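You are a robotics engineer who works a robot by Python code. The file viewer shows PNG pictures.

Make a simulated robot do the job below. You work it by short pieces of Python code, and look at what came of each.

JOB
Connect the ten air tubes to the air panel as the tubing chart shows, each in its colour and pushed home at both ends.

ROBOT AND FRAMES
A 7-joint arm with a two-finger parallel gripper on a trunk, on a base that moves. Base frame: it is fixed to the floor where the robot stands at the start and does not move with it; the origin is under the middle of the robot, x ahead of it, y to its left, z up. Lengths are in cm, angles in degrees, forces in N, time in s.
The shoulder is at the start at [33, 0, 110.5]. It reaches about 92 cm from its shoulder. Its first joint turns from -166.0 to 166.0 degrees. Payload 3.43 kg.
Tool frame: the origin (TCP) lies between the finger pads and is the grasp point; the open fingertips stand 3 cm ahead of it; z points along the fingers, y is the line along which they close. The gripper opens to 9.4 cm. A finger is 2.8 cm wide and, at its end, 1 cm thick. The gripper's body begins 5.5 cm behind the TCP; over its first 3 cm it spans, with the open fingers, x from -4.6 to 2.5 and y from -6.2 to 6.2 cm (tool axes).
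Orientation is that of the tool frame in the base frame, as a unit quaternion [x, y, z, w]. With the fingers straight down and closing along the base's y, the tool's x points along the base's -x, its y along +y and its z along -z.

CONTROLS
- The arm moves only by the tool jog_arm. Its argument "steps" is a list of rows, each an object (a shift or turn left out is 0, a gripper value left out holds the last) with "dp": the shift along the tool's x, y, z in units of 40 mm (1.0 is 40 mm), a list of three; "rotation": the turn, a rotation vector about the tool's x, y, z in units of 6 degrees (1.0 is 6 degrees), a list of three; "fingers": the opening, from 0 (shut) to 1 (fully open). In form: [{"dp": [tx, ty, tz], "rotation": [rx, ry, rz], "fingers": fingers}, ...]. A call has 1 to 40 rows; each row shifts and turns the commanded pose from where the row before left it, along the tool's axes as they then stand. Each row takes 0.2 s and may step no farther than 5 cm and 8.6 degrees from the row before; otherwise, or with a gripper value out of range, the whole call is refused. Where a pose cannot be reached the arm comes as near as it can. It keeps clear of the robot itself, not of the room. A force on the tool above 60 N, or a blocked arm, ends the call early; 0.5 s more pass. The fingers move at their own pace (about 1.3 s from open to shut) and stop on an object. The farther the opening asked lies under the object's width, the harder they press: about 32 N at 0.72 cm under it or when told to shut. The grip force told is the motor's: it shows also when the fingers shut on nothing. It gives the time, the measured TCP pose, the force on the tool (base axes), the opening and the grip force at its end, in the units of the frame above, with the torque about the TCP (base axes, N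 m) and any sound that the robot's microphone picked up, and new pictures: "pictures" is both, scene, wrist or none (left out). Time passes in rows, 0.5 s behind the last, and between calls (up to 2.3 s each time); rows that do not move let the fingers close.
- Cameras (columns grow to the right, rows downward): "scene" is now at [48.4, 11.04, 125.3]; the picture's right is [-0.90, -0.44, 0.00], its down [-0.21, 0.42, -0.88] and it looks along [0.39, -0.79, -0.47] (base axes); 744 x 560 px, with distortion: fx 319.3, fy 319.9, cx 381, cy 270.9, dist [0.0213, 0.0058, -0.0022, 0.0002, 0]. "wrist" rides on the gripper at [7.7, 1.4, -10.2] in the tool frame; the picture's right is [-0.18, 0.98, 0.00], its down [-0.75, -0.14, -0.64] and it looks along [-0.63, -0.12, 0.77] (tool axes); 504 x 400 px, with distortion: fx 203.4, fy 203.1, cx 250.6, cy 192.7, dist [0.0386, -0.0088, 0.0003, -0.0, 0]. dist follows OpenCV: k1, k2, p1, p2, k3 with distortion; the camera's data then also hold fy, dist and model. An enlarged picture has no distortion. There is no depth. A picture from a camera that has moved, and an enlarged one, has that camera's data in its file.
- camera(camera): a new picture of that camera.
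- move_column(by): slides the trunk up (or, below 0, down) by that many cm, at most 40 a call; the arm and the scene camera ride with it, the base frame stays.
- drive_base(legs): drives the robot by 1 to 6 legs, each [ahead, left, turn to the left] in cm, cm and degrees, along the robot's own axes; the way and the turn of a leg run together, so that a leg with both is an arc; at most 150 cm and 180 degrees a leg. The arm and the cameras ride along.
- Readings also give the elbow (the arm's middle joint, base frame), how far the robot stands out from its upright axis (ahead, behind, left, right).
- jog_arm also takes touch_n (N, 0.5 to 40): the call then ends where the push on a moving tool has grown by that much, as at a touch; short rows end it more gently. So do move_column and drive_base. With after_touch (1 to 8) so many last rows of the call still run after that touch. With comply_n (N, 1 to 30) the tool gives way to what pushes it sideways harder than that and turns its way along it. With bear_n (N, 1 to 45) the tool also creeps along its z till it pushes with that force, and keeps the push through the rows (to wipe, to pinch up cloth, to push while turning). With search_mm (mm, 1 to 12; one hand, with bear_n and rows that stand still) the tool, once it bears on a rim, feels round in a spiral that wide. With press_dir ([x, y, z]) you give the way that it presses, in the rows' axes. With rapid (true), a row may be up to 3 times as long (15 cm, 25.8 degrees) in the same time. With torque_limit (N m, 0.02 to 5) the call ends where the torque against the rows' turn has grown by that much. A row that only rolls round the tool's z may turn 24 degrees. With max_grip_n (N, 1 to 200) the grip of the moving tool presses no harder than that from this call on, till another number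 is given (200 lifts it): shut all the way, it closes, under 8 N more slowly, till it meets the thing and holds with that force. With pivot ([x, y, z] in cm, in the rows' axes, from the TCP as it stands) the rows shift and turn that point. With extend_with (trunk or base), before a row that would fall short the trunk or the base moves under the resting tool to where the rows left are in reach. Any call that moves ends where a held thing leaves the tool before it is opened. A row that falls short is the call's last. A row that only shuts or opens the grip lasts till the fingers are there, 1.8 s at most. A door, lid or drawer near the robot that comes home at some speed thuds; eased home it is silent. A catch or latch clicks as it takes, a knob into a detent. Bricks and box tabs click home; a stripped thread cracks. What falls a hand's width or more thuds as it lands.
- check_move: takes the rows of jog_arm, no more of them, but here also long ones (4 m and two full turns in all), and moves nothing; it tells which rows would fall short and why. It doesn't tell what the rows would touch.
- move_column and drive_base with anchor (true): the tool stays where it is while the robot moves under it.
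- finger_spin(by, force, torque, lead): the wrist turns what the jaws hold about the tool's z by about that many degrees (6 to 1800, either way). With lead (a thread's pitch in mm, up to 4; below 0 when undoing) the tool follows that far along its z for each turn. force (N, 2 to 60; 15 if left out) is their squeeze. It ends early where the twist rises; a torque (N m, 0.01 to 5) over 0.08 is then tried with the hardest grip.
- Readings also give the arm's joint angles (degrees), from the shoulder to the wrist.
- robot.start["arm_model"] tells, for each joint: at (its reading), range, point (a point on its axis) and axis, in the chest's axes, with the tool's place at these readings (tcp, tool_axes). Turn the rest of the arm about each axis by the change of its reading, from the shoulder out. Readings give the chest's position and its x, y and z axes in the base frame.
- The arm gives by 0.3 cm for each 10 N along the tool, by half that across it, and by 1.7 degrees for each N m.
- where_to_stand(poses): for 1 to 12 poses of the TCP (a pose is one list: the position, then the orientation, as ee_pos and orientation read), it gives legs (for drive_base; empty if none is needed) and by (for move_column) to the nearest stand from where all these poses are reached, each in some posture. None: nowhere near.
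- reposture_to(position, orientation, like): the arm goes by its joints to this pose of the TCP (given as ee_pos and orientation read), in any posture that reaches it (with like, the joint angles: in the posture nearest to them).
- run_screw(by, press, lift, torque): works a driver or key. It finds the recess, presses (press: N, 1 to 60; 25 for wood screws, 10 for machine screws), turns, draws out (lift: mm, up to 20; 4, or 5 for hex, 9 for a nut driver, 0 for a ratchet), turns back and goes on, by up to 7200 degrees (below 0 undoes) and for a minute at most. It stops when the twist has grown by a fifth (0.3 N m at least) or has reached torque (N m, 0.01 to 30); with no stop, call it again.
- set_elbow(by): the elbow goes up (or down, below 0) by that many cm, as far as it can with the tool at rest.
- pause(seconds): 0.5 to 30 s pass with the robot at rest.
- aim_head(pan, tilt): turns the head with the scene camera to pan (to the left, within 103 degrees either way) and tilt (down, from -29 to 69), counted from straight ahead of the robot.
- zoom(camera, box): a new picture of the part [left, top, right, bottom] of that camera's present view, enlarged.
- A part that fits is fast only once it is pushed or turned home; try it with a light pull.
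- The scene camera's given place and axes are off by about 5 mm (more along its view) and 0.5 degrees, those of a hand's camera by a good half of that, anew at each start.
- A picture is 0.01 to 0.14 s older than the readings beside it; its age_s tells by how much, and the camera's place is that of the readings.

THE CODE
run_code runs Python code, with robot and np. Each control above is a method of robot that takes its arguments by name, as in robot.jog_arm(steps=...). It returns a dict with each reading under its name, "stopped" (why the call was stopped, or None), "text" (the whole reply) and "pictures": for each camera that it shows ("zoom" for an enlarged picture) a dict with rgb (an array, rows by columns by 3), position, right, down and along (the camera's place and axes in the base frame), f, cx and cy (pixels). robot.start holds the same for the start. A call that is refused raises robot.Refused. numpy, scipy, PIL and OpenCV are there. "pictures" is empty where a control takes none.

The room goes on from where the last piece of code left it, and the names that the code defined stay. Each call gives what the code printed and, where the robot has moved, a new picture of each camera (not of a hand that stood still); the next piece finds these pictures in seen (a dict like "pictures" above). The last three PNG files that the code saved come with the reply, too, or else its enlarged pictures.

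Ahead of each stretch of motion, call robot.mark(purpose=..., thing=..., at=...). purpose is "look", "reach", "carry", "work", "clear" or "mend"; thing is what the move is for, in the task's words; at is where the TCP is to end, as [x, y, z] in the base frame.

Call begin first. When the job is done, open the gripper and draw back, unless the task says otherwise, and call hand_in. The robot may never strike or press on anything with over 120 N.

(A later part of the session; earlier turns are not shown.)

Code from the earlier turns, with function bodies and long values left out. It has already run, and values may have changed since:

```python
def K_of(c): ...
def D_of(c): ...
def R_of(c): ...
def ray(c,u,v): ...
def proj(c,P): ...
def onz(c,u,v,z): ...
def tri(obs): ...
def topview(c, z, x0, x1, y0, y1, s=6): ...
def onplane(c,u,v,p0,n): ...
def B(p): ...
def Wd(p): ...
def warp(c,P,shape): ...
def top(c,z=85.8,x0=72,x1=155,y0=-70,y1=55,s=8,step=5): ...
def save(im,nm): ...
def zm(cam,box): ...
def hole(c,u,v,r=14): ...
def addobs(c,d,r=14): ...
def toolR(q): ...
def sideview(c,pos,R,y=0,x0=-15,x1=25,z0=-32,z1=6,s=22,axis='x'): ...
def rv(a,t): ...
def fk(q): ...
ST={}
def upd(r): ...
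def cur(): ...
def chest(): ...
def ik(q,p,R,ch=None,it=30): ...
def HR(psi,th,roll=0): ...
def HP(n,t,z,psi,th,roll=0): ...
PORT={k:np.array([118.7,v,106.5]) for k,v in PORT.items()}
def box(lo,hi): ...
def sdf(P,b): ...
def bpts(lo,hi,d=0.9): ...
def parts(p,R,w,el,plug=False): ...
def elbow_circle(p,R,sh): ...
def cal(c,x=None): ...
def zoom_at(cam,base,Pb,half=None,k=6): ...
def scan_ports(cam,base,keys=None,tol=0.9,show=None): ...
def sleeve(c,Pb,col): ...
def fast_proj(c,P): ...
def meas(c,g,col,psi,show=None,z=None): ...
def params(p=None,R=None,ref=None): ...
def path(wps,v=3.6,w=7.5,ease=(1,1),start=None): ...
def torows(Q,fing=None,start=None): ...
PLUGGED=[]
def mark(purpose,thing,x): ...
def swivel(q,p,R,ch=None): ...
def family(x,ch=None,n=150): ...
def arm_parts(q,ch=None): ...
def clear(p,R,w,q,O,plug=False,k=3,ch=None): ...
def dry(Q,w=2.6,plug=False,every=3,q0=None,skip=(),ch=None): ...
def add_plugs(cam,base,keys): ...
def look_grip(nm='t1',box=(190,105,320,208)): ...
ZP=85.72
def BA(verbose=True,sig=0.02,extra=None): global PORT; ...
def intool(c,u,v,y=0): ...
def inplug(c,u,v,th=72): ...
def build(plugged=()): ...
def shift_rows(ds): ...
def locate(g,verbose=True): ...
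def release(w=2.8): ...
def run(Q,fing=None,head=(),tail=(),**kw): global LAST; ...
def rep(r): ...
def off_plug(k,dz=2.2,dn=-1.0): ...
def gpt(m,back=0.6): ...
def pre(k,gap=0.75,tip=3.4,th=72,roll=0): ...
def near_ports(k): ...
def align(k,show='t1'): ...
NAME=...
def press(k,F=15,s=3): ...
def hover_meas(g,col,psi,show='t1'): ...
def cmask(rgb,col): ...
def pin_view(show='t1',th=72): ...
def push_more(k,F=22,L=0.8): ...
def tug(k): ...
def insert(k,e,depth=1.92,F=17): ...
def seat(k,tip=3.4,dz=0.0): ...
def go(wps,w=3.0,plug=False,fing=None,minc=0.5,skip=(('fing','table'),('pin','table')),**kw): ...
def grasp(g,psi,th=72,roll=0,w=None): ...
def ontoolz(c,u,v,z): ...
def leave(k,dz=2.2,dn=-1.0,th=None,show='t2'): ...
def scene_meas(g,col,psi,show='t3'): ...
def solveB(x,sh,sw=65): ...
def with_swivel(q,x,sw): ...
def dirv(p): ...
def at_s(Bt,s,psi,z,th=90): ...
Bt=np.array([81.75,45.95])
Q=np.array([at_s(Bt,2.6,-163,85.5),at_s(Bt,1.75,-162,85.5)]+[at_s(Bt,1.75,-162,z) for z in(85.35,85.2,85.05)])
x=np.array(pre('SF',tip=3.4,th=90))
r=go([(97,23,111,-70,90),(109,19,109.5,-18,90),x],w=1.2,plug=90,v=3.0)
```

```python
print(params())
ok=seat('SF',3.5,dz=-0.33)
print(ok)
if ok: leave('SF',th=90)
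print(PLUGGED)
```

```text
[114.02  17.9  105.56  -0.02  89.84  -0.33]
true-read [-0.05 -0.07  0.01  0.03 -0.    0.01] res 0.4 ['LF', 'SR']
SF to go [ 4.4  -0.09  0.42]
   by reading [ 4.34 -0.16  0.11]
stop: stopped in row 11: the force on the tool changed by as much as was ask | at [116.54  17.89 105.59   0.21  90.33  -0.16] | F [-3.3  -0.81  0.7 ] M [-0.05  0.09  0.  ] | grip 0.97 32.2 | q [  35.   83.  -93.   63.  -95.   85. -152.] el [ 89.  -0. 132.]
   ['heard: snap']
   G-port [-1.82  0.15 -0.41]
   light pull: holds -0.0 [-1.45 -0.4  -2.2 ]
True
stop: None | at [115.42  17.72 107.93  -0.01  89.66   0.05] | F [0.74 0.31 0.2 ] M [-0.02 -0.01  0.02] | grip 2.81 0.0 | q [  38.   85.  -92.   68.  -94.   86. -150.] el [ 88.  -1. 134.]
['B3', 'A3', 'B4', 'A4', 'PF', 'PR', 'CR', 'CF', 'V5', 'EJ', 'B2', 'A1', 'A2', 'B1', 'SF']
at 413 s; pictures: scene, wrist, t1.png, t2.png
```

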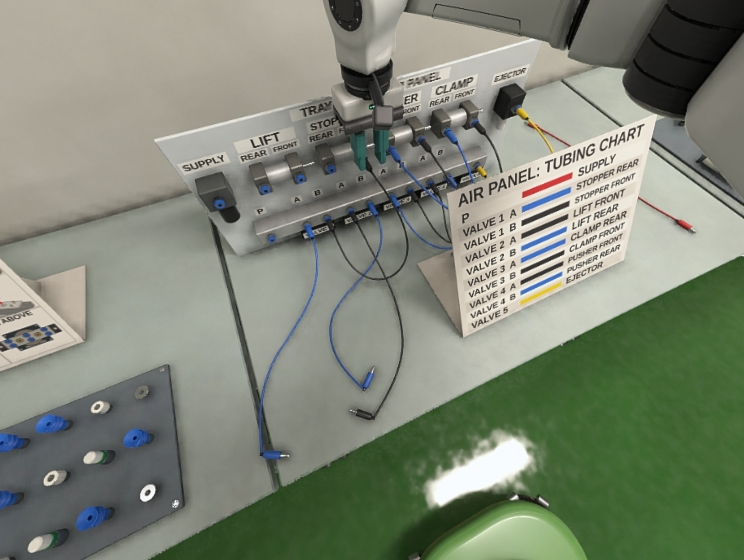

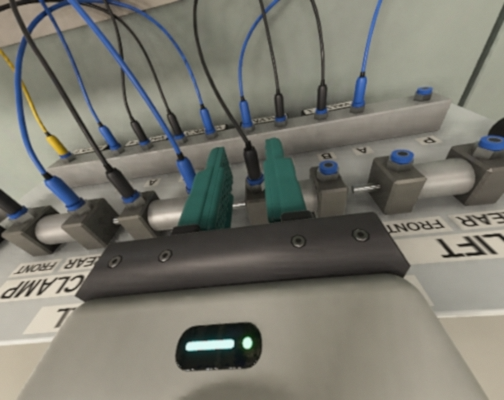

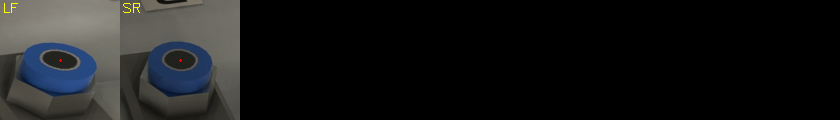

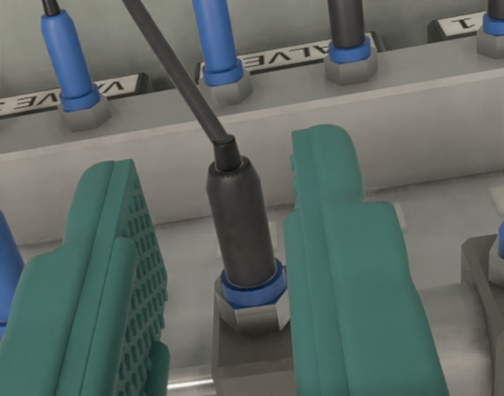

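```python
import inspect
cs=cal(seen['scene'])
save(top(cs,ZP,72,125,5,65,s=16,step=5),'t1')
```

```text
at 413 s; pictures: t1.png
```

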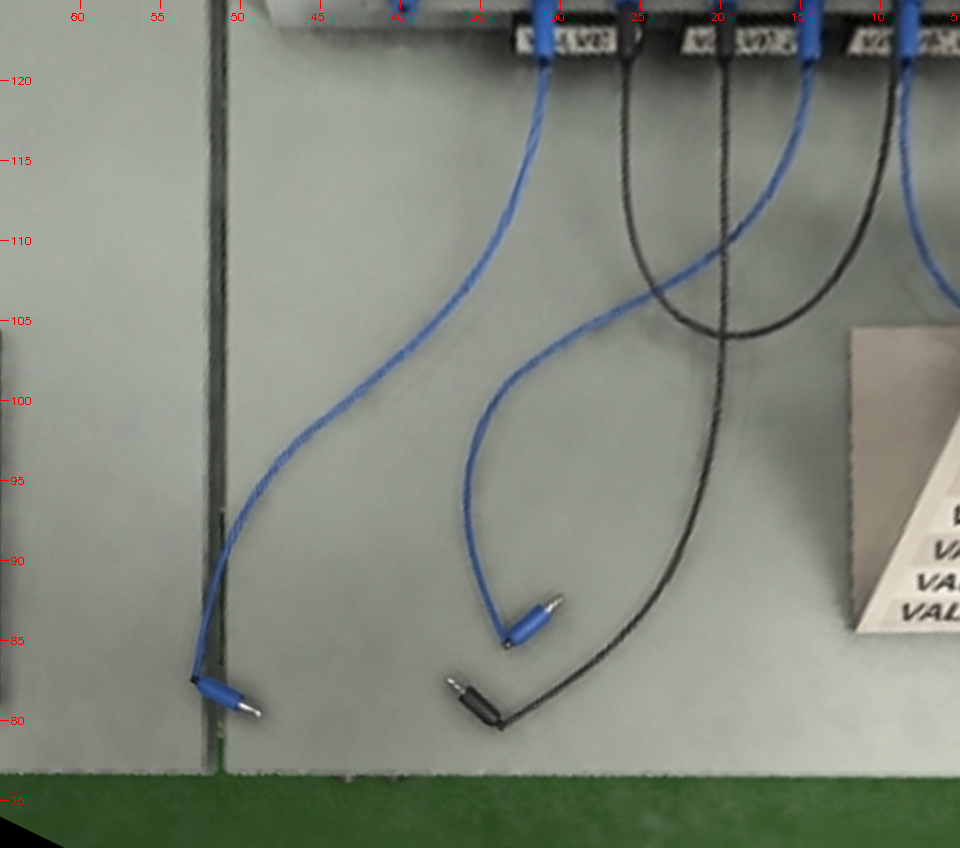

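```python
m=scene_meas((81.2,35.2),'black',47)
for th in (90,72):
    go([(111,19,112,3,th*0.3+63),(98,27,108,25,th),(83,33.5,95,45,th),(80.5,34.5,88.3,47,th)],w=2.6,test=True)
```

```text
scene plug [80.68 34.89 48.32  3.22  1.1 ]
rows 16 tight [(2.4, 'fing', 'plugSF', 0), (3.3, 'fing', 'fSF', 0), (3.7, 'fing', 'cyl', 0), (3.9, 'fing', 'plugPR', 0)] q [  32.   67. -119.  118. -125.   78. -131.] every row is in reach
NOT RUN
rows 16 tight [(2.4, 'fing', 'plugSF', 0), (3.3, 'fing', 'fSF', 0), (3.7, 'fing', 'cyl', 0), (3.9, 'fing', 'plugPR', 0)] q [  43.   65. -126.  129. -147.   70. -126.] every row is in reach
NOT RUN
at 413 s; pictures: scene, wrist, t3.png
```

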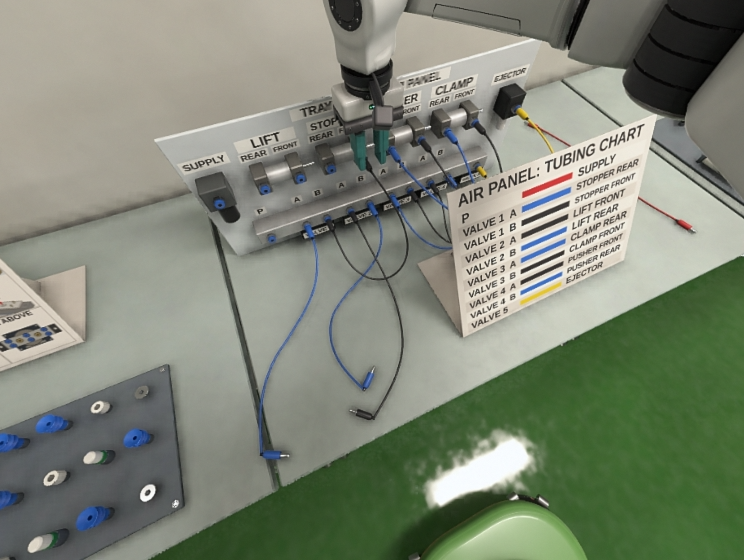

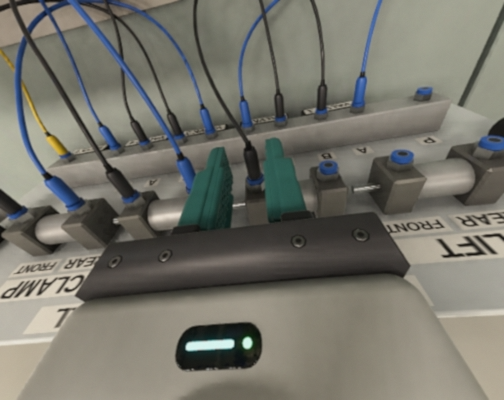

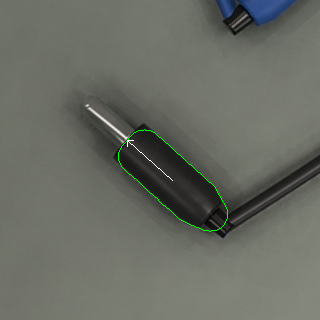

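```python
CUR='black tube'
g=np.array([80.45,34.63]);psi=48
mark('reach',CUR,(*g,85.65,psi,72))
r=go([(111,19,112,3,86),(98,27,108,25,76),(83,33.5,95,45,72),(*g,89.3,psi,72)],w=2.6,fing={2:2.6})
if r: m=hover_meas(g,'black',psi)
```

```text
rows 16 tight [(2.4, 'fing', 'plugSF', 0), (3.3, 'fing', 'fSF', 0), (3.7, 'fing', 'cyl', 0), (3.9, 'fing', 'plugPR', 0)] q [  43.   66. -125.  130. -145.   71. -127.] every row is in reach
stop: None | at [80.35 34.82 89.4  47.74 72.34  0.17] | F [-0.03  0.1  -0.2 ] M [-0.01  0.02  0.  ] | grip 2.59 0.0 | q [  43.   65. -124.  130. -145.   71. -127.] el [ 83.  -2. 120.]
plug [80.71 34.93 48.18  3.81  1.1 ]
at 417 s; pictures: scene, wrist, t1.png
```

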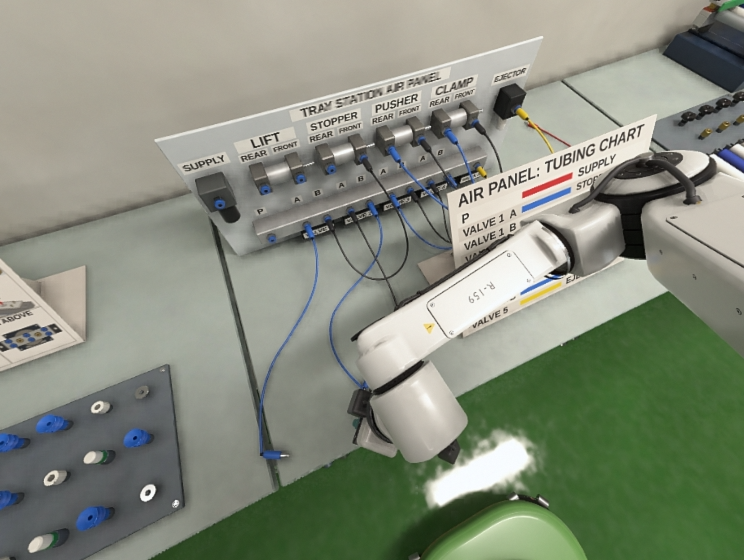

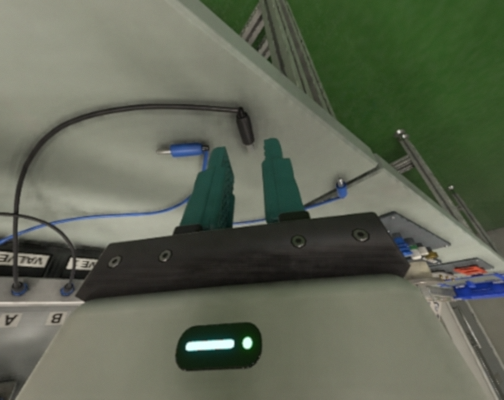

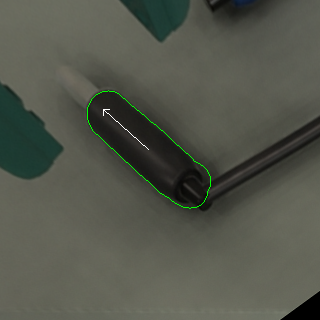

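```python
r=grasp((80.46,34.64),48.1,th=72)
look_grip()
```

```text
stop: None | at [80.61 34.52 85.65 48.24 71.92  0.33] | F [ 0.25 -1.28  0.8 ] M [-0.05 -0.04  0.  ] | grip 0.99 32.2 | q [  44.   63. -128.  125. -149.   66. -128.] el [ 82.  -2. 119.]
   ['mean force: [0.07, -0.78, 1.45]', 'a touch in row 7; it went on from row 8']
at 421 s; pictures: scene, wrist, t1.png
```

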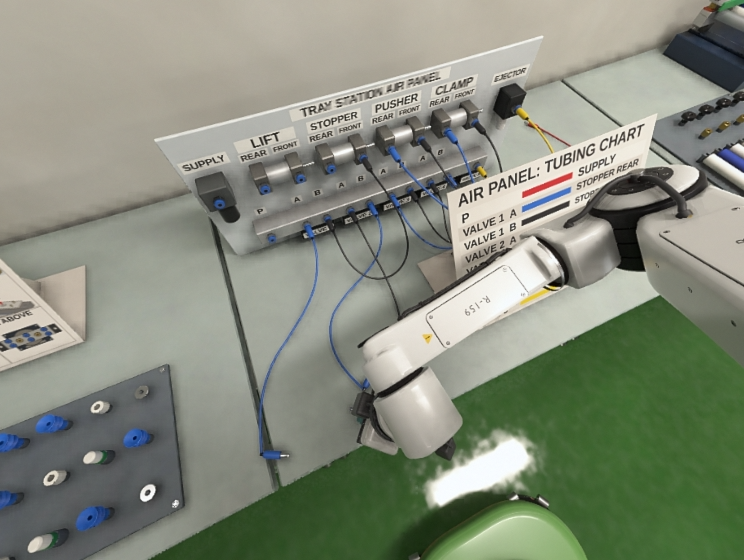

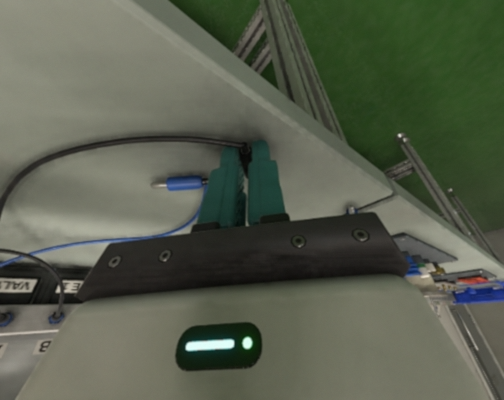

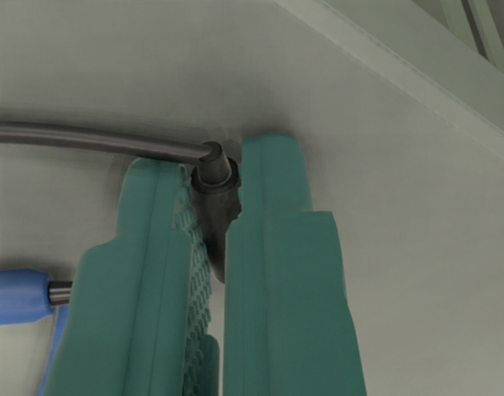

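```python
p=pre('LF',tip=3.3)
mark('carry',CUR+' to '+NAME['LF'],p)
r=go([(81.5,34.4,90,47,72),(90,33,104,28,72),(103,31,109.5,6,72),(110,p[1],106.6,0,72),p],w=1.0,plug=72)
```

```text
rows 15 tight [(0.9, 'pin', 'fLF', 14), (2.0, 'pin', 'cyl', 14), (2.7, 'fing', 'fLF', 14), (3.8, 'fing', 'cyl', 14)] q [  32.   77.  -86.   87. -118.   82. -126.] every row is in reach
stop: None | at [114.16  30.1  106.15  -0.    71.75  -0.07] | F [ 0.1   0.03 -0.3 ] M [-0.   -0.02  0.01] | grip 0.99 32.2 | q [  32.   78.  -87.   87. -117.   82. -125.] el [ 90.   2. 130.]
at 424 s; pictures: scene, wrist
```

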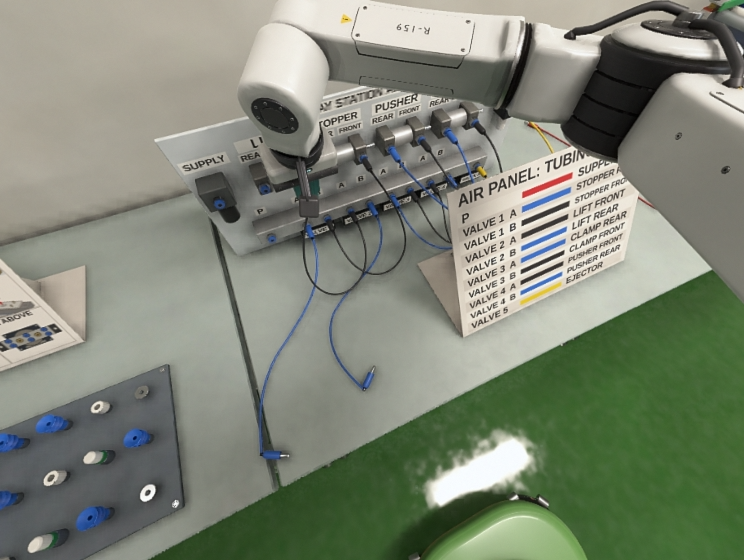

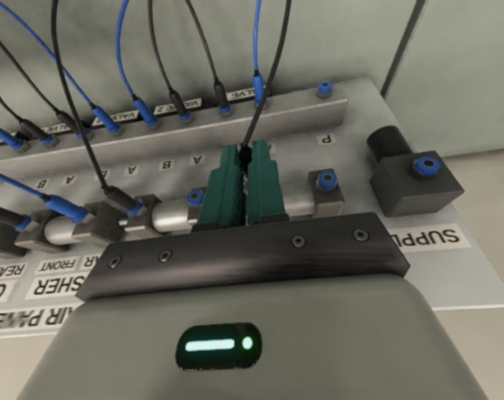

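```python
ok=seat('LF',3.3)
if ok: leave('LF')
print(ok,PLUGGED)
```

```text
true-read [ 0.08 -0.09  0.   -0.03  0.02 -0.04] res 0.3 ['SUP', 'LR', 'SR', 'P']
LF to go [ 4.17 -0.06 -0.16]
   by reading [ 4.24 -0.15 -0.16]
stop: stopped in row 10: the force on the tool changed by as much as was ask | at [116.56  30.02 106.06  -0.24  72.21  -0.21] | F [-2.52 -0.28  0.8 ] M [-0.08  0.08  0.01] | grip 0.99 31.5 | q [  30.   77.  -86.   81. -117.   81. -129.] el [ 90.   3. 130.]
   ['heard: snap']
   G-port [-1.85  0.08  0.07]
   light pull: holds -0.01 [-1.43 -0.09  1.5 ]
stop: None | at [115.61  30.04 108.28  -0.    71.86  -0.09] | F [-0.37 -0.52 -0.1 ] M [ 0.    0.   -0.02] | grip 2.78 0.1 | q [  31.   79.  -85.   84. -116.   83. -127.] el [ 90.   3. 131.]
True ['B3', 'A3', 'B4', 'A4', 'PF', 'PR', 'CR', 'CF', 'V5', 'EJ', 'B2', 'A1', 'A2', 'B1', 'SF', 'LF']
at 430 s; pictures: scene, wrist, t1.png, t2.png
```

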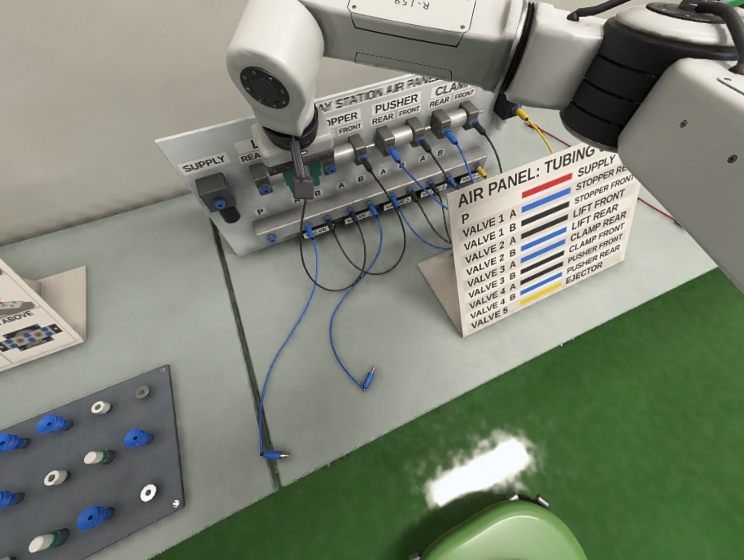

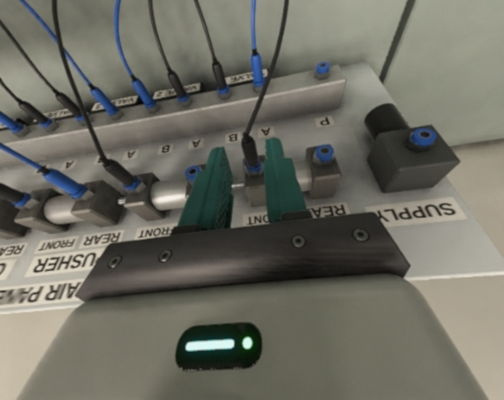

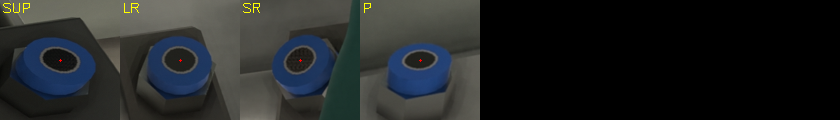

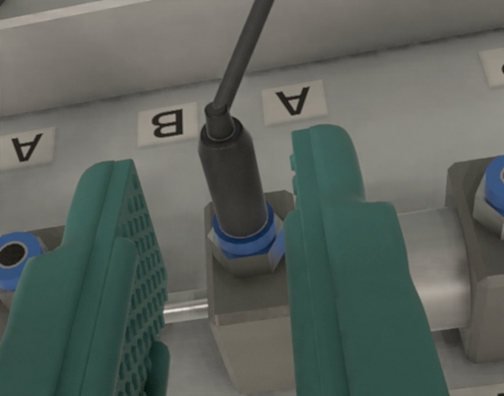

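```python
m1=scene_meas((81.5,50.8),'blue',-117,show='t1')
m2=scene_meas((86,31.8),'blue',-50,show='t2')
Sc=robot.camera(camera='scene')['pictures']['scene']
c=zoom_at('scene',Sc,[83,51,ZP],k=6)
save(top(c,ZP,76,90,44,58,s=50,step=1),'t3')
```

```text
scene plug [  81.71   51.33 -117.64    2.87    1.1 ]
scene plug [ 85.88  31.95 -49.     2.88   1.13]
at 430 s; pictures: t1.png, t2.png, t3.png
```

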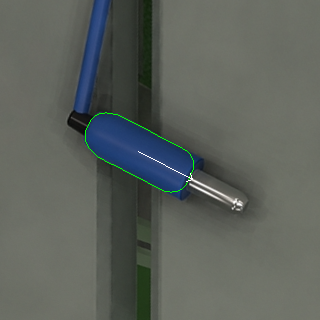

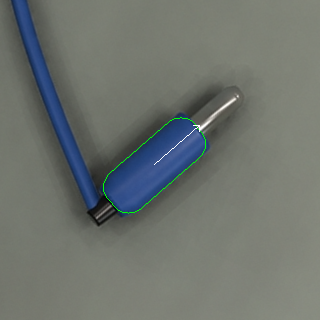

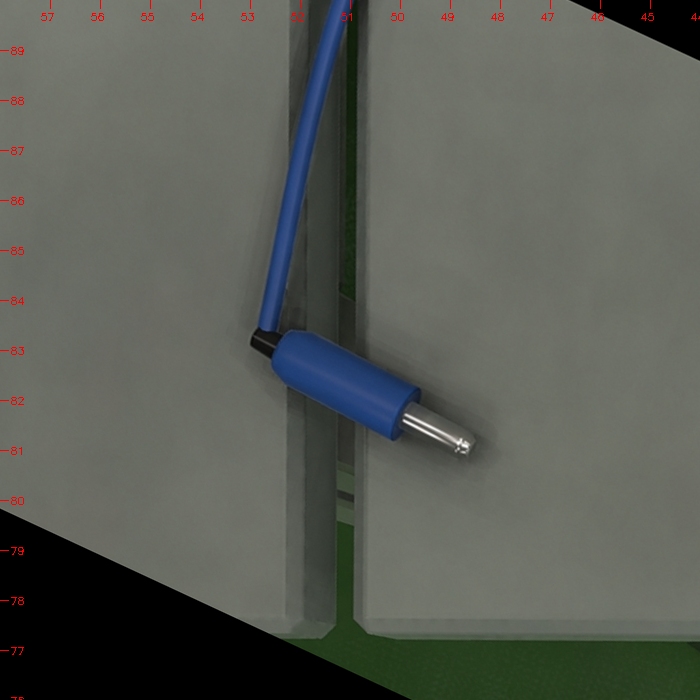

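```python
CUR='blue tube'
g=gpt(m1,0.45);psi=m1[2];print(g,psi,list(build(PLUGGED).keys()))
wps=[(111,32,112,-8,74),(98,42,108,-55,74),(84,51,95,-112,72),(*g,89.3,psi,72)]
mark('reach',CUR,(*g,85.65,psi,72))
r=go(wps,w=2.6,fing={2:2.6})
if r: m=hover_meas(g,'blue',psi)
```

```text
[81.92 51.73] -117.64379800360717 ['table', 'wall', 'panel', 'pfoot', 'gusset', 'manifold', 'cyl', 'foot', 'chart', 'fSUP', 'fLR', 'fLF', 'plugLF', 'fSR', 'fSF', 'plugSF', 'fPR', 'plugPR', 'fPF', 'plugPF', 'fCR', 'plugCR', 'fCF', 'plugCF', 'fEJ', 'plugEJ', 'fP', 'fA1', 'plugA1', 'fB1', 'plugB1', 'fA2', 'plugA2', 'fB2', 'plugB2', 'fA3', 'plugA3', 'fB3', 'plugB3', 'fA4', 'plugA4', 'fB4', 'plugB4', 'fV5', 'plugV5', 'rib-21', 'rib2']
rows 19 tight [(2.6, 'fing', 'plugLF', 0), (3.7, 'fing', 'cyl', 0), (3.8, 'fing', 'fLF', 0), (4.7, 'fing', 'fLR', 0)] q [  -6.   50.  -83.   79. -124.  106.   22.] every row is in reach
stop: None | at [  81.58   51.69   89.18 -117.84   71.66    0.11] | F [-0.25  0.14 -0.3 ] M [-0.01  0.02  0.02] | grip 2.59 0.1 | q [  -9.   64. -101.   78. -105.   91.   29.] el [ 89.  27. 120.]
plug [  81.4    50.97 -118.54    3.11    1.1 ]
at 434 s; pictures: scene, wrist, t1.png
```

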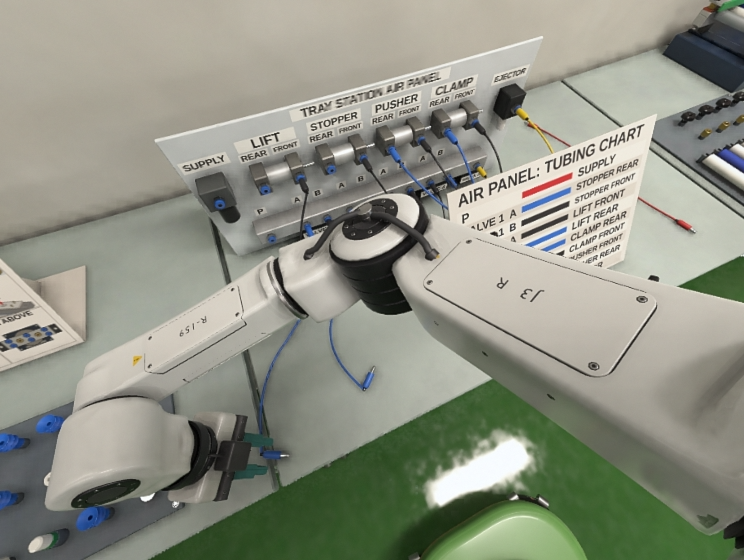

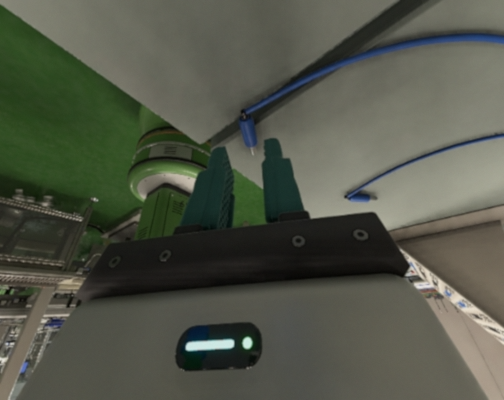

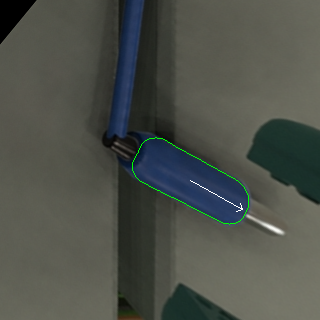

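```python
r=grasp(gpt(m,0.72),m[2],th=72)
look_grip()
```

```text
stop: None | at [  81.84   51.77   85.65 -118.38   72.26   -0.05] | F [ 0.52 -0.37  1.3 ] M [ 0.03 -0.04  0.01] | grip 1.01 31.9 | q [  -9.   62. -103.   73. -107.   87.   27.] el [ 88.  27. 119.]
   ['mean force: [0.08, -0.22, 1.2]', 'a touch in row 6; it went on from row 7']
at 438 s; pictures: scene, wrist, t1.png
```

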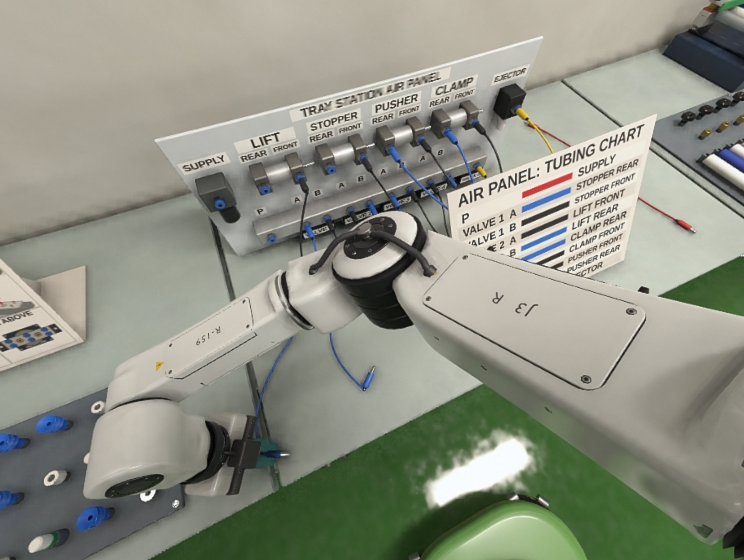

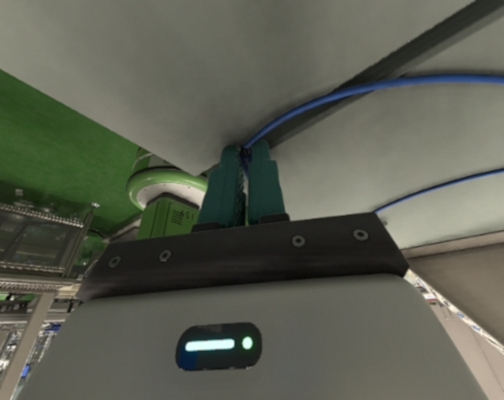

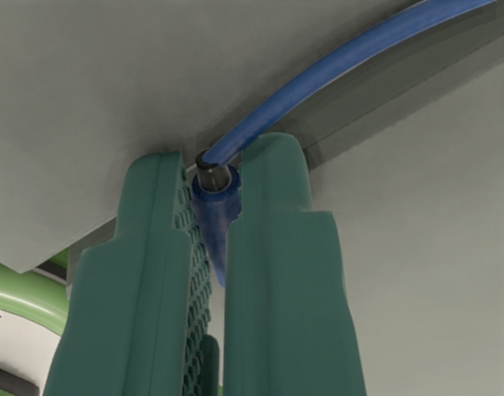

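```python
p=pre('SR',tip=3.4)
mark('carry',CUR+' to '+NAME['SR'],p)
r=go([(83,51,90,-115,72),(92,44,105,-68,72),(103,31.5,111.5,-16,72),(110,p[1]+.3,107.5,0,72),p],w=1.0,plug=72)
```

```text
rows 21 tight [(1.0, 'pin', 'fSR', 20), (2.2, 'pin', 'cyl', 20), (2.8, 'fing', 'fSR', 20), (3.7, 'fing', 'plugLF', 19)] q [  38.   90. -102.   88. -105.   67. -126.] every row is in reach
stop: None | at [114.33  24.11 105.98  -0.06  71.8    0.28] | F [-0.16 -0.56  0.2 ] M [-0.    0.01 -0.01] | grip 1.0 31.9 | q [  38.   91. -102.   88. -104.   66. -126.] el [ 88.  -2. 137.]
at 443 s; pictures: scene, wrist
```

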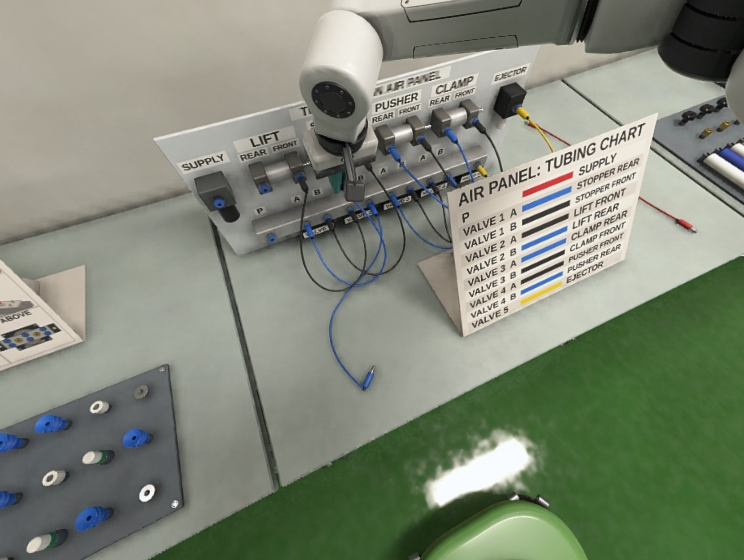

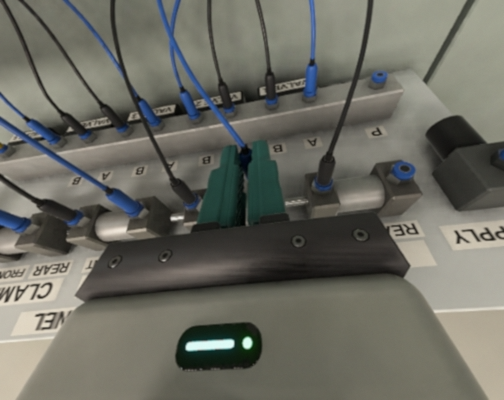

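```python
ok=seat('SR',3.4)
if ok: leave('SR')
print(ok,PLUGGED)
```

```text
true-read [ 0.03 -0.04 -0.   -0.    0.   -0.02] res 0.0 ['LR']
SR to go [4.03 0.07 0.02]
   by reading [4.05 0.04 0.02]
stop: stopped in row 11: the force on the tool changed by as much as was ask | at [116.37  24.22 105.97   0.04  72.47   0.06] | F [-3.47  0.18  1.  ] M [-0.02  0.11 -0.03] | grip 1.0 32.3 | q [  36.   90. -102.   82. -102.   66. -130.] el [ 89.  -1. 137.]
   ['heard: snap']
   G-port [-2.01  0.08 -0.03]
   light pull: holds -0.01 [0.4  2.29 0.8 ]
stop: None | at [115.28  24.47 108.12   0.07  71.81   0.38] | F [0.43 0.33 1.2 ] M [ 0.03 -0.    0.01] | grip 2.77 0.0 | q [  38.   92. -101.   86. -101.   67. -127.] el [ 89.  -1. 138.]
True ['B3', 'A3', 'B4', 'A4', 'PF', 'PR', 'CR', 'CF', 'V5', 'EJ', 'B2', 'A1', 'A2', 'B1', 'SF', 'LF', 'SR']
at 449 s; pictures: scene, wrist, t1.png, t2.png
```

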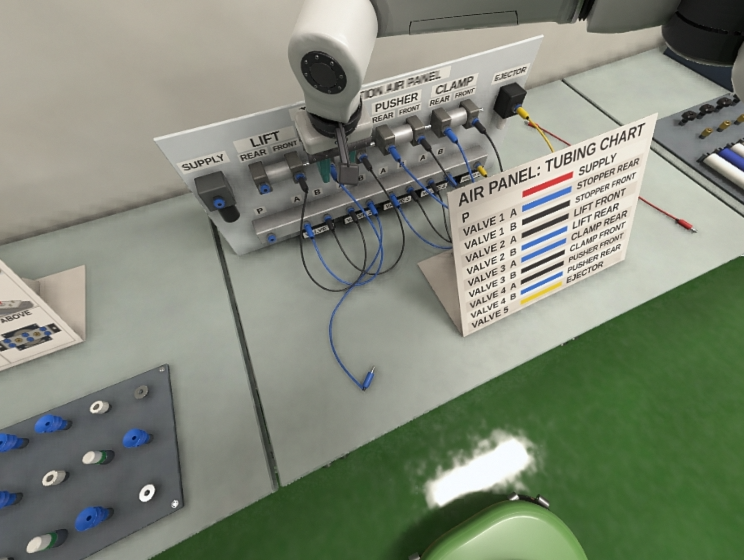

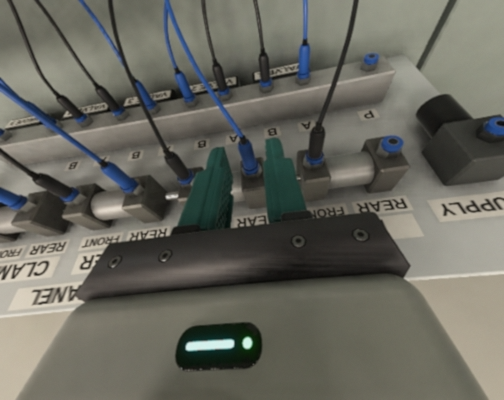

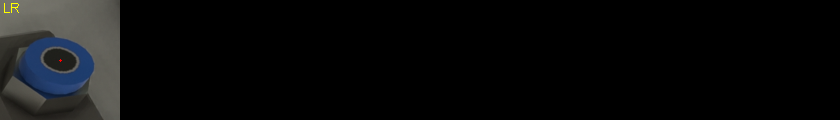

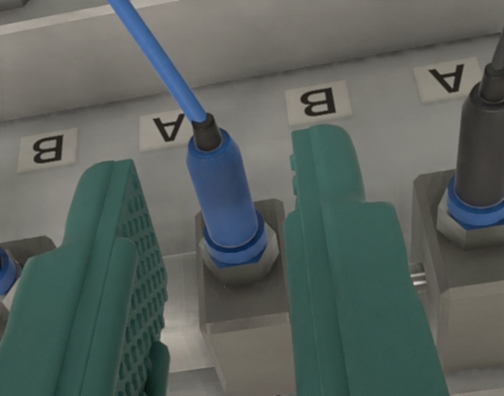

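```python
m2=scene_meas((86,32),'blue',-46,show='t2')
Sc=robot.camera(camera='scene')['pictures']['scene']
c=zoom_at('scene',Sc,[88,33,ZP],k=4)
save(top(cal(c),ZP,78,100,22,44,s=32,step=2),'t3')
O=build(PLUGGED+['LR'])
for ro in (0,-10,-18,-25,-32):
    x=(PORT['P'][0]-1.9,PORT['P'][1],PORT['P'][2],0,72,ro);p,R=HP(*x);q,e,el=ik(ST['joint angles'],p,R)
    print(ro,clear(p,R,2.8,q,O,False,k=5),q.round(0))
```

```text
scene plug [ 85.87  31.95 -48.98   2.88   1.13]
0 [(-0.4, 'box', 'plugLR'), (-0.2, 'body', 'plugLR'), (0.5, 'flange', 'plugLR'), (0.8, 'fing', 'fP'), (1.0, 'box', 'fLR')] [  13.   78. -106.   63. -110.   60. -121.]
-10 [(-0.3, 'body', 'plugLR'), (0.7, 'fing', 'fP'), (1.2, 'box', 'fSUP'), (1.3, 'box', 'cyl'), (1.7, 'box', 'fLR')] [   6.   79. -109.   58. -112.   67. -120.]
-18 [(0.7, 'fing', 'fP'), (1.0, 'body', 'plugLR'), (1.3, 'box', 'cyl'), (1.3, 'box', 'fSUP'), (1.7, 'fing', 'manifold')] [   0.   79. -111.   52. -112.   72. -121.]
-25 [(0.6, 'fing', 'fP'), (1.3, 'box', 'cyl'), (1.3, 'box', 'fSUP'), (1.7, 'fing', 'manifold'), (2.3, 'body', 'plugLR')] [  -5.   79. -112.   46. -113.   76. -123.]
-32 [(0.6, 'fing', 'fP'), (1.2, 'box', 'fSUP'), (1.4, 'box', 'cyl'), (1.7, 'fing', 'manifold'), (3.1, 'body', 'fSUP')] [ -11.   78. -114.   38. -113.   80. -126.]
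at 449 s; pictures: t2.png, t3.png
```

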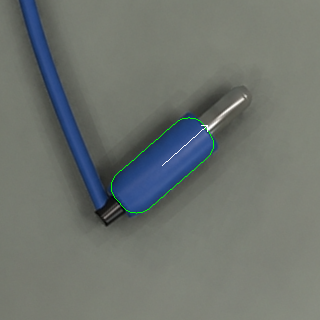

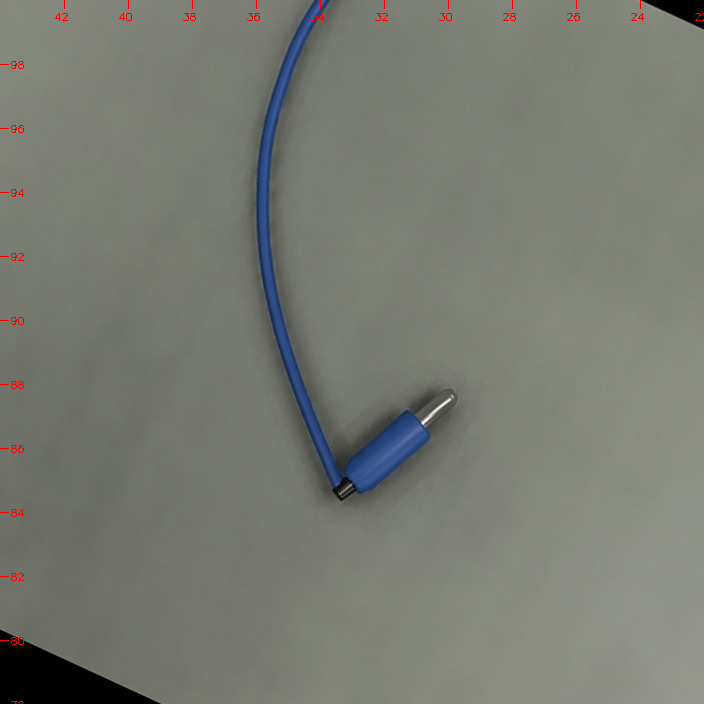

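```python
CUR='blue tube'
Bt=np.array([84.57,33.43]);psi=-49
x=at_s(Bt,3.3,psi,88.3)
mark('reach',CUR,at_s(Bt,3.3,psi,85.47))
r=go([(111,25,112,-3,75),(98,28,109,-22,82),(88,30.7,96,-45,89),x],w=2.2,fing={2:2.2})
if r: m=hover_meas(np.array(x[:2])-dirv(psi),'blue',psi)
print(np.array(x[:2])-dirv(psi))
```

```text
rows 14 tight [(2.6, 'fing', 'plugSR', 0), (3.8, 'fing', 'plugLF', 0), (3.9, 'fing', 'cyl', 0), (3.9, 'fing', 'fSR', 0)] q [  36.   73. -120.  111. -118.   70.  -46.] every row is in reach
stop: None | at [ 86.84  31.05  88.23 -49.08  89.81   0.12] | F [-0.6   0.66 -0.9 ] M [0.02 0.01 0.  ] | grip 2.2 0.0 | q [  36.   73. -120.  111. -118.   70.  -46.] el [ 87.   1. 125.]
plug [ 85.87  31.95 -49.34   2.94   1.1 ]
[86.08 31.69]
at 452 s; pictures: scene, wrist, t1.png
```

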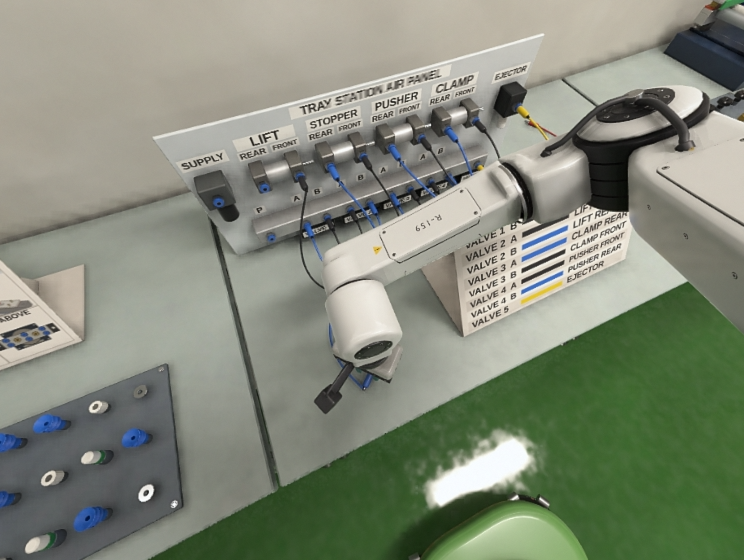

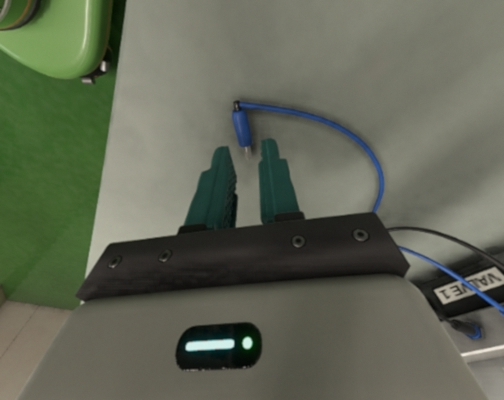

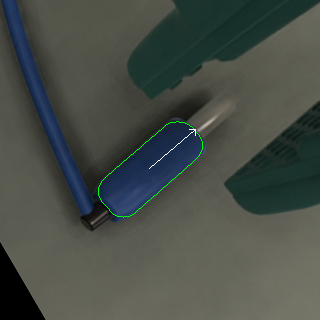

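```python
mark('reach',CUR,at_s(Bt,3.3,-108,85.47))
Q=np.array([at_s(Bt,3.3,-49,z) for z in(87.2,86.2,85.65,85.5)]+[at_s(Bt,3.3,ps,85.47) for ps in np.linspace(-53,-108,9)])
print(robot.check_move(steps=torows(Q))['text'])
r=run(Q,touch_n=8)
m=hover_meas(Bt+1.9*dirv(-103),'blue',-103)
```

```text
every row is in reach
stop: None | at [  83.45   30.16   85.48 -108.29   90.36   -0.2 ] | F [-0.51 -0.77  0.8 ] M [-0.01  0.02  0.04] | grip 2.2 0.1 | q [  48.   58. -118.  114. -131.   82.    5.] el [ 80.  -2. 116.]
plug [ 84.15  32.38 -90.3    2.98   1.16]
at 455 s; pictures: scene, wrist, t1.png
```

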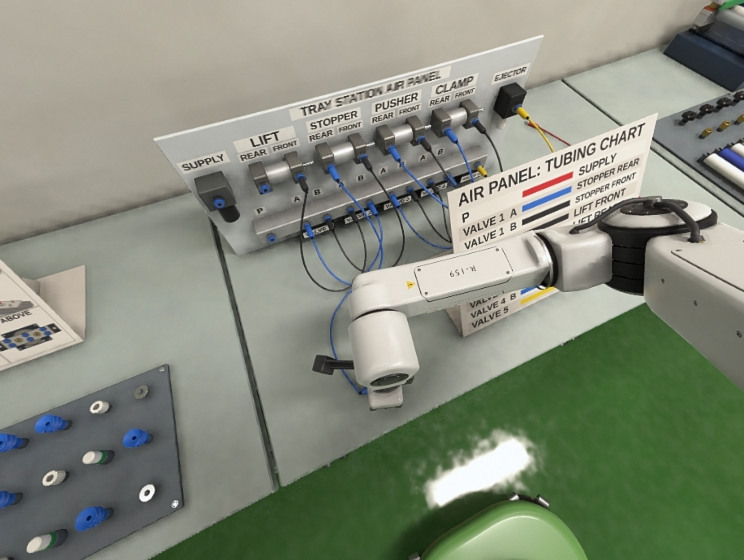

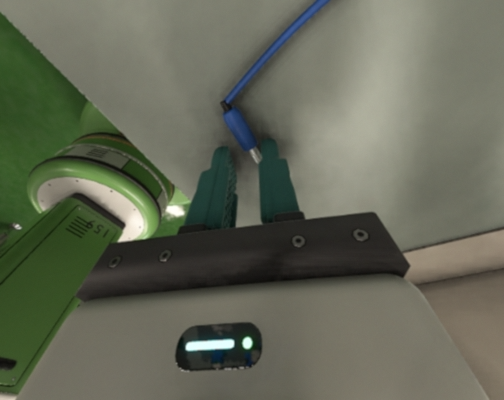

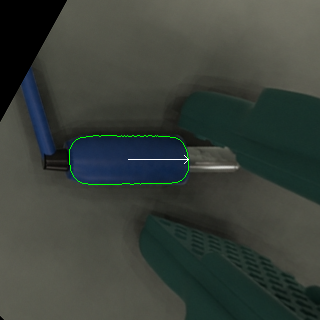

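```python
ps=m[2];c0=m[:2]
def onax(s,z,p=ps): return (*(c0+s*dirv(ps)),z,p,90,0)
Q=np.array([(83.8,30.35,85.5,-102,90,0),onax(1.5,85.5,-95),onax(0.6,85.5),onax(-0.25,85.5),onax(-0.5,85.5),onax(-0.5,85.35),onax(-0.5,85.2),onax(-0.5,85.05)])
mark('reach',CUR,onax(-0.5,85.35))
r=run(Q,tail=[{'fingers':0.0},{},{}],touch_n=3,after_touch=3)
if ST['finger_force']<25: r=upd(robot.jog_arm(steps=[{'fingers':0.0}]));rep(r)
look_grip()
```

```text
stop: None | at [ 84.27  32.88  85.27 -90.03  89.93   0.09] | F [-1.33 -0.06  1.4 ] M [0.03 0.04 0.01] | grip 0.98 32.2 | q [  39.   60. -117.  110. -128.   79.   -8.] el [ 83.   1. 117.]
   ['mean force: [-1.25, 0.27, 1.25]', 'a touch in row 9; it went on from row 10']
at 459 s; pictures: scene, wrist, t1.png
```

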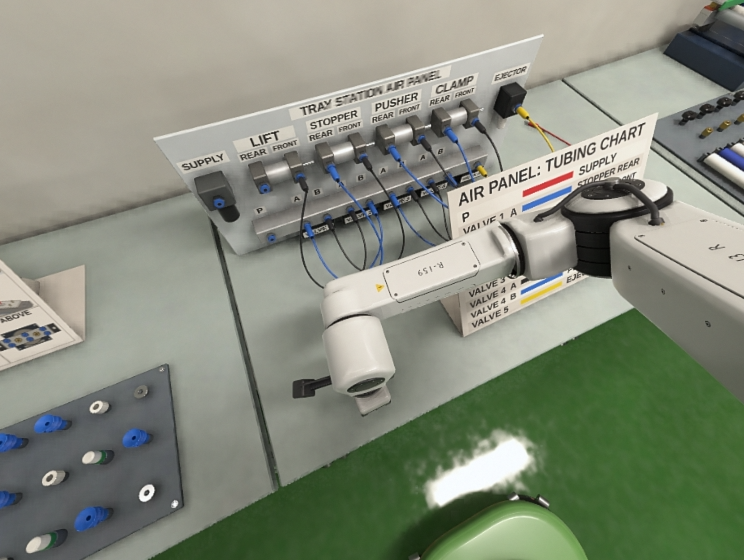

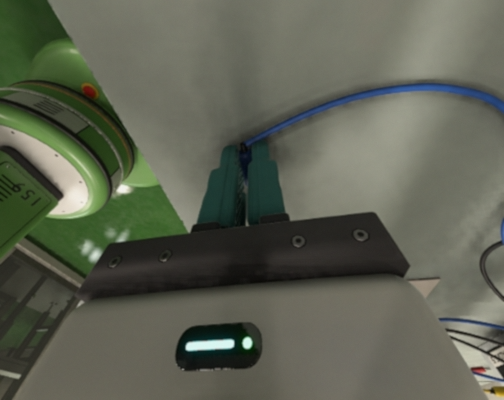

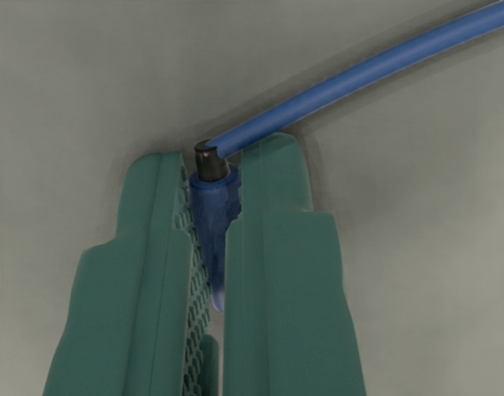

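```python
p=np.array(pre('LR',tip=3.3,th=90));p[2]-=0.35
mark('carry',CUR+' to '+NAME['LR'],p)
r=go([(85,33.5,90,-86,90),(93,37.5,103,-45,90),(104,38,108.5,-8,90),(110,p[1]+.2,106.2,0,90),p],w=1.0,plug=90)
```

```text
rows 17 tight [(0.8, 'pin', 'fLR', 16), (2.0, 'pin', 'cyl', 16), (2.6, 'fing', 'fLR', 16), (3.8, 'fing', 'cyl', 16)] q [  17.   84.  -94.   61.  -94.   84. -135.] every row is in reach
stop: None | at [114.27  36.45 105.6   -0.24  89.74  -0.2 ] | F [ 0.14  0.25 -0.4 ] M [ 0.01 -0.04  0.01] | grip 0.98 31.8 | q [  17.   84.  -95.   62.  -94.   83. -134.] el [ 94.  11. 133.]
at 462 s; pictures: scene, wrist
```

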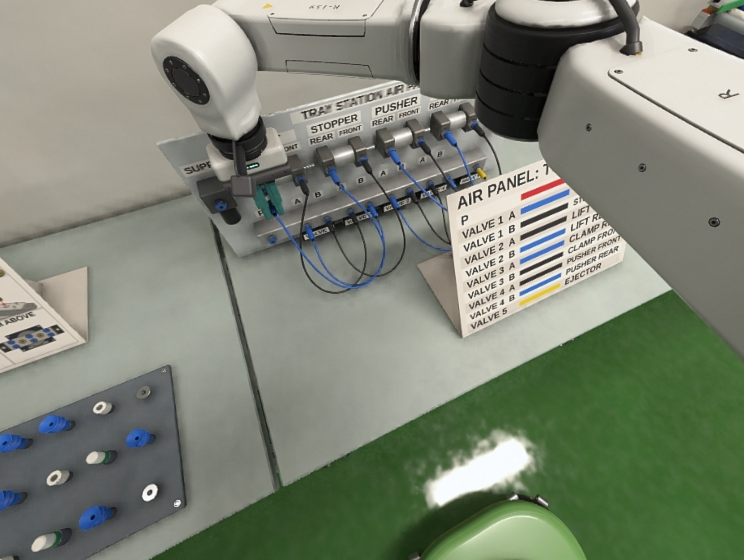

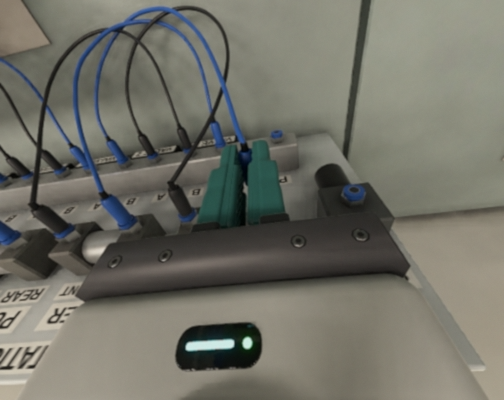

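```python
ok=seat('LR',3.3,dz=-0.35)
if ok: leave('LR',th=90)
print(ok,PLUGGED)
```

```text
true-read [-0.02 -0.1   0.01  0.04  0.1  -0.04] res 0.3 ['SUP', 'P']
LR to go [ 4.18 -0.01  0.39]
   by reading [ 4.16 -0.11  0.05]
stop: stopped in row 10: the force on the tool changed by as much as was ask | at [116.55  36.24 105.72  -0.24  90.45  -0.06] | F [-2.86 -0.9   0.7 ] M [-0.02  0.03 -0.03] | grip 0.98 32.1 | q [  14.   83.  -94.   54.  -93.   83. -139.] el [ 93.  13. 133.]
   ['heard: snap']
   G-port [-1.88 -0.1  -0.28]
   light pull: holds 0.01 [ 0.05 -0.19 -0.5 ]
stop: None | at [115.42  36.36 107.82   0.33  89.97  -0.23] | F [0.51 0.04 0.  ] M [ 0.04 -0.01 -0.01] | grip 2.79 0.1 | q [  15.   85.  -94.   59.  -92.   84. -137.] el [ 94.  12. 134.]
True ['B3', 'A3', 'B4', 'A4', 'PF', 'PR', 'CR', 'CF', 'V5', 'EJ', 'B2', 'A1', 'A2', 'B1', 'SF', 'LF', 'SR', 'LR']
at 468 s; pictures: scene, wrist, t1.png, t2.png
```

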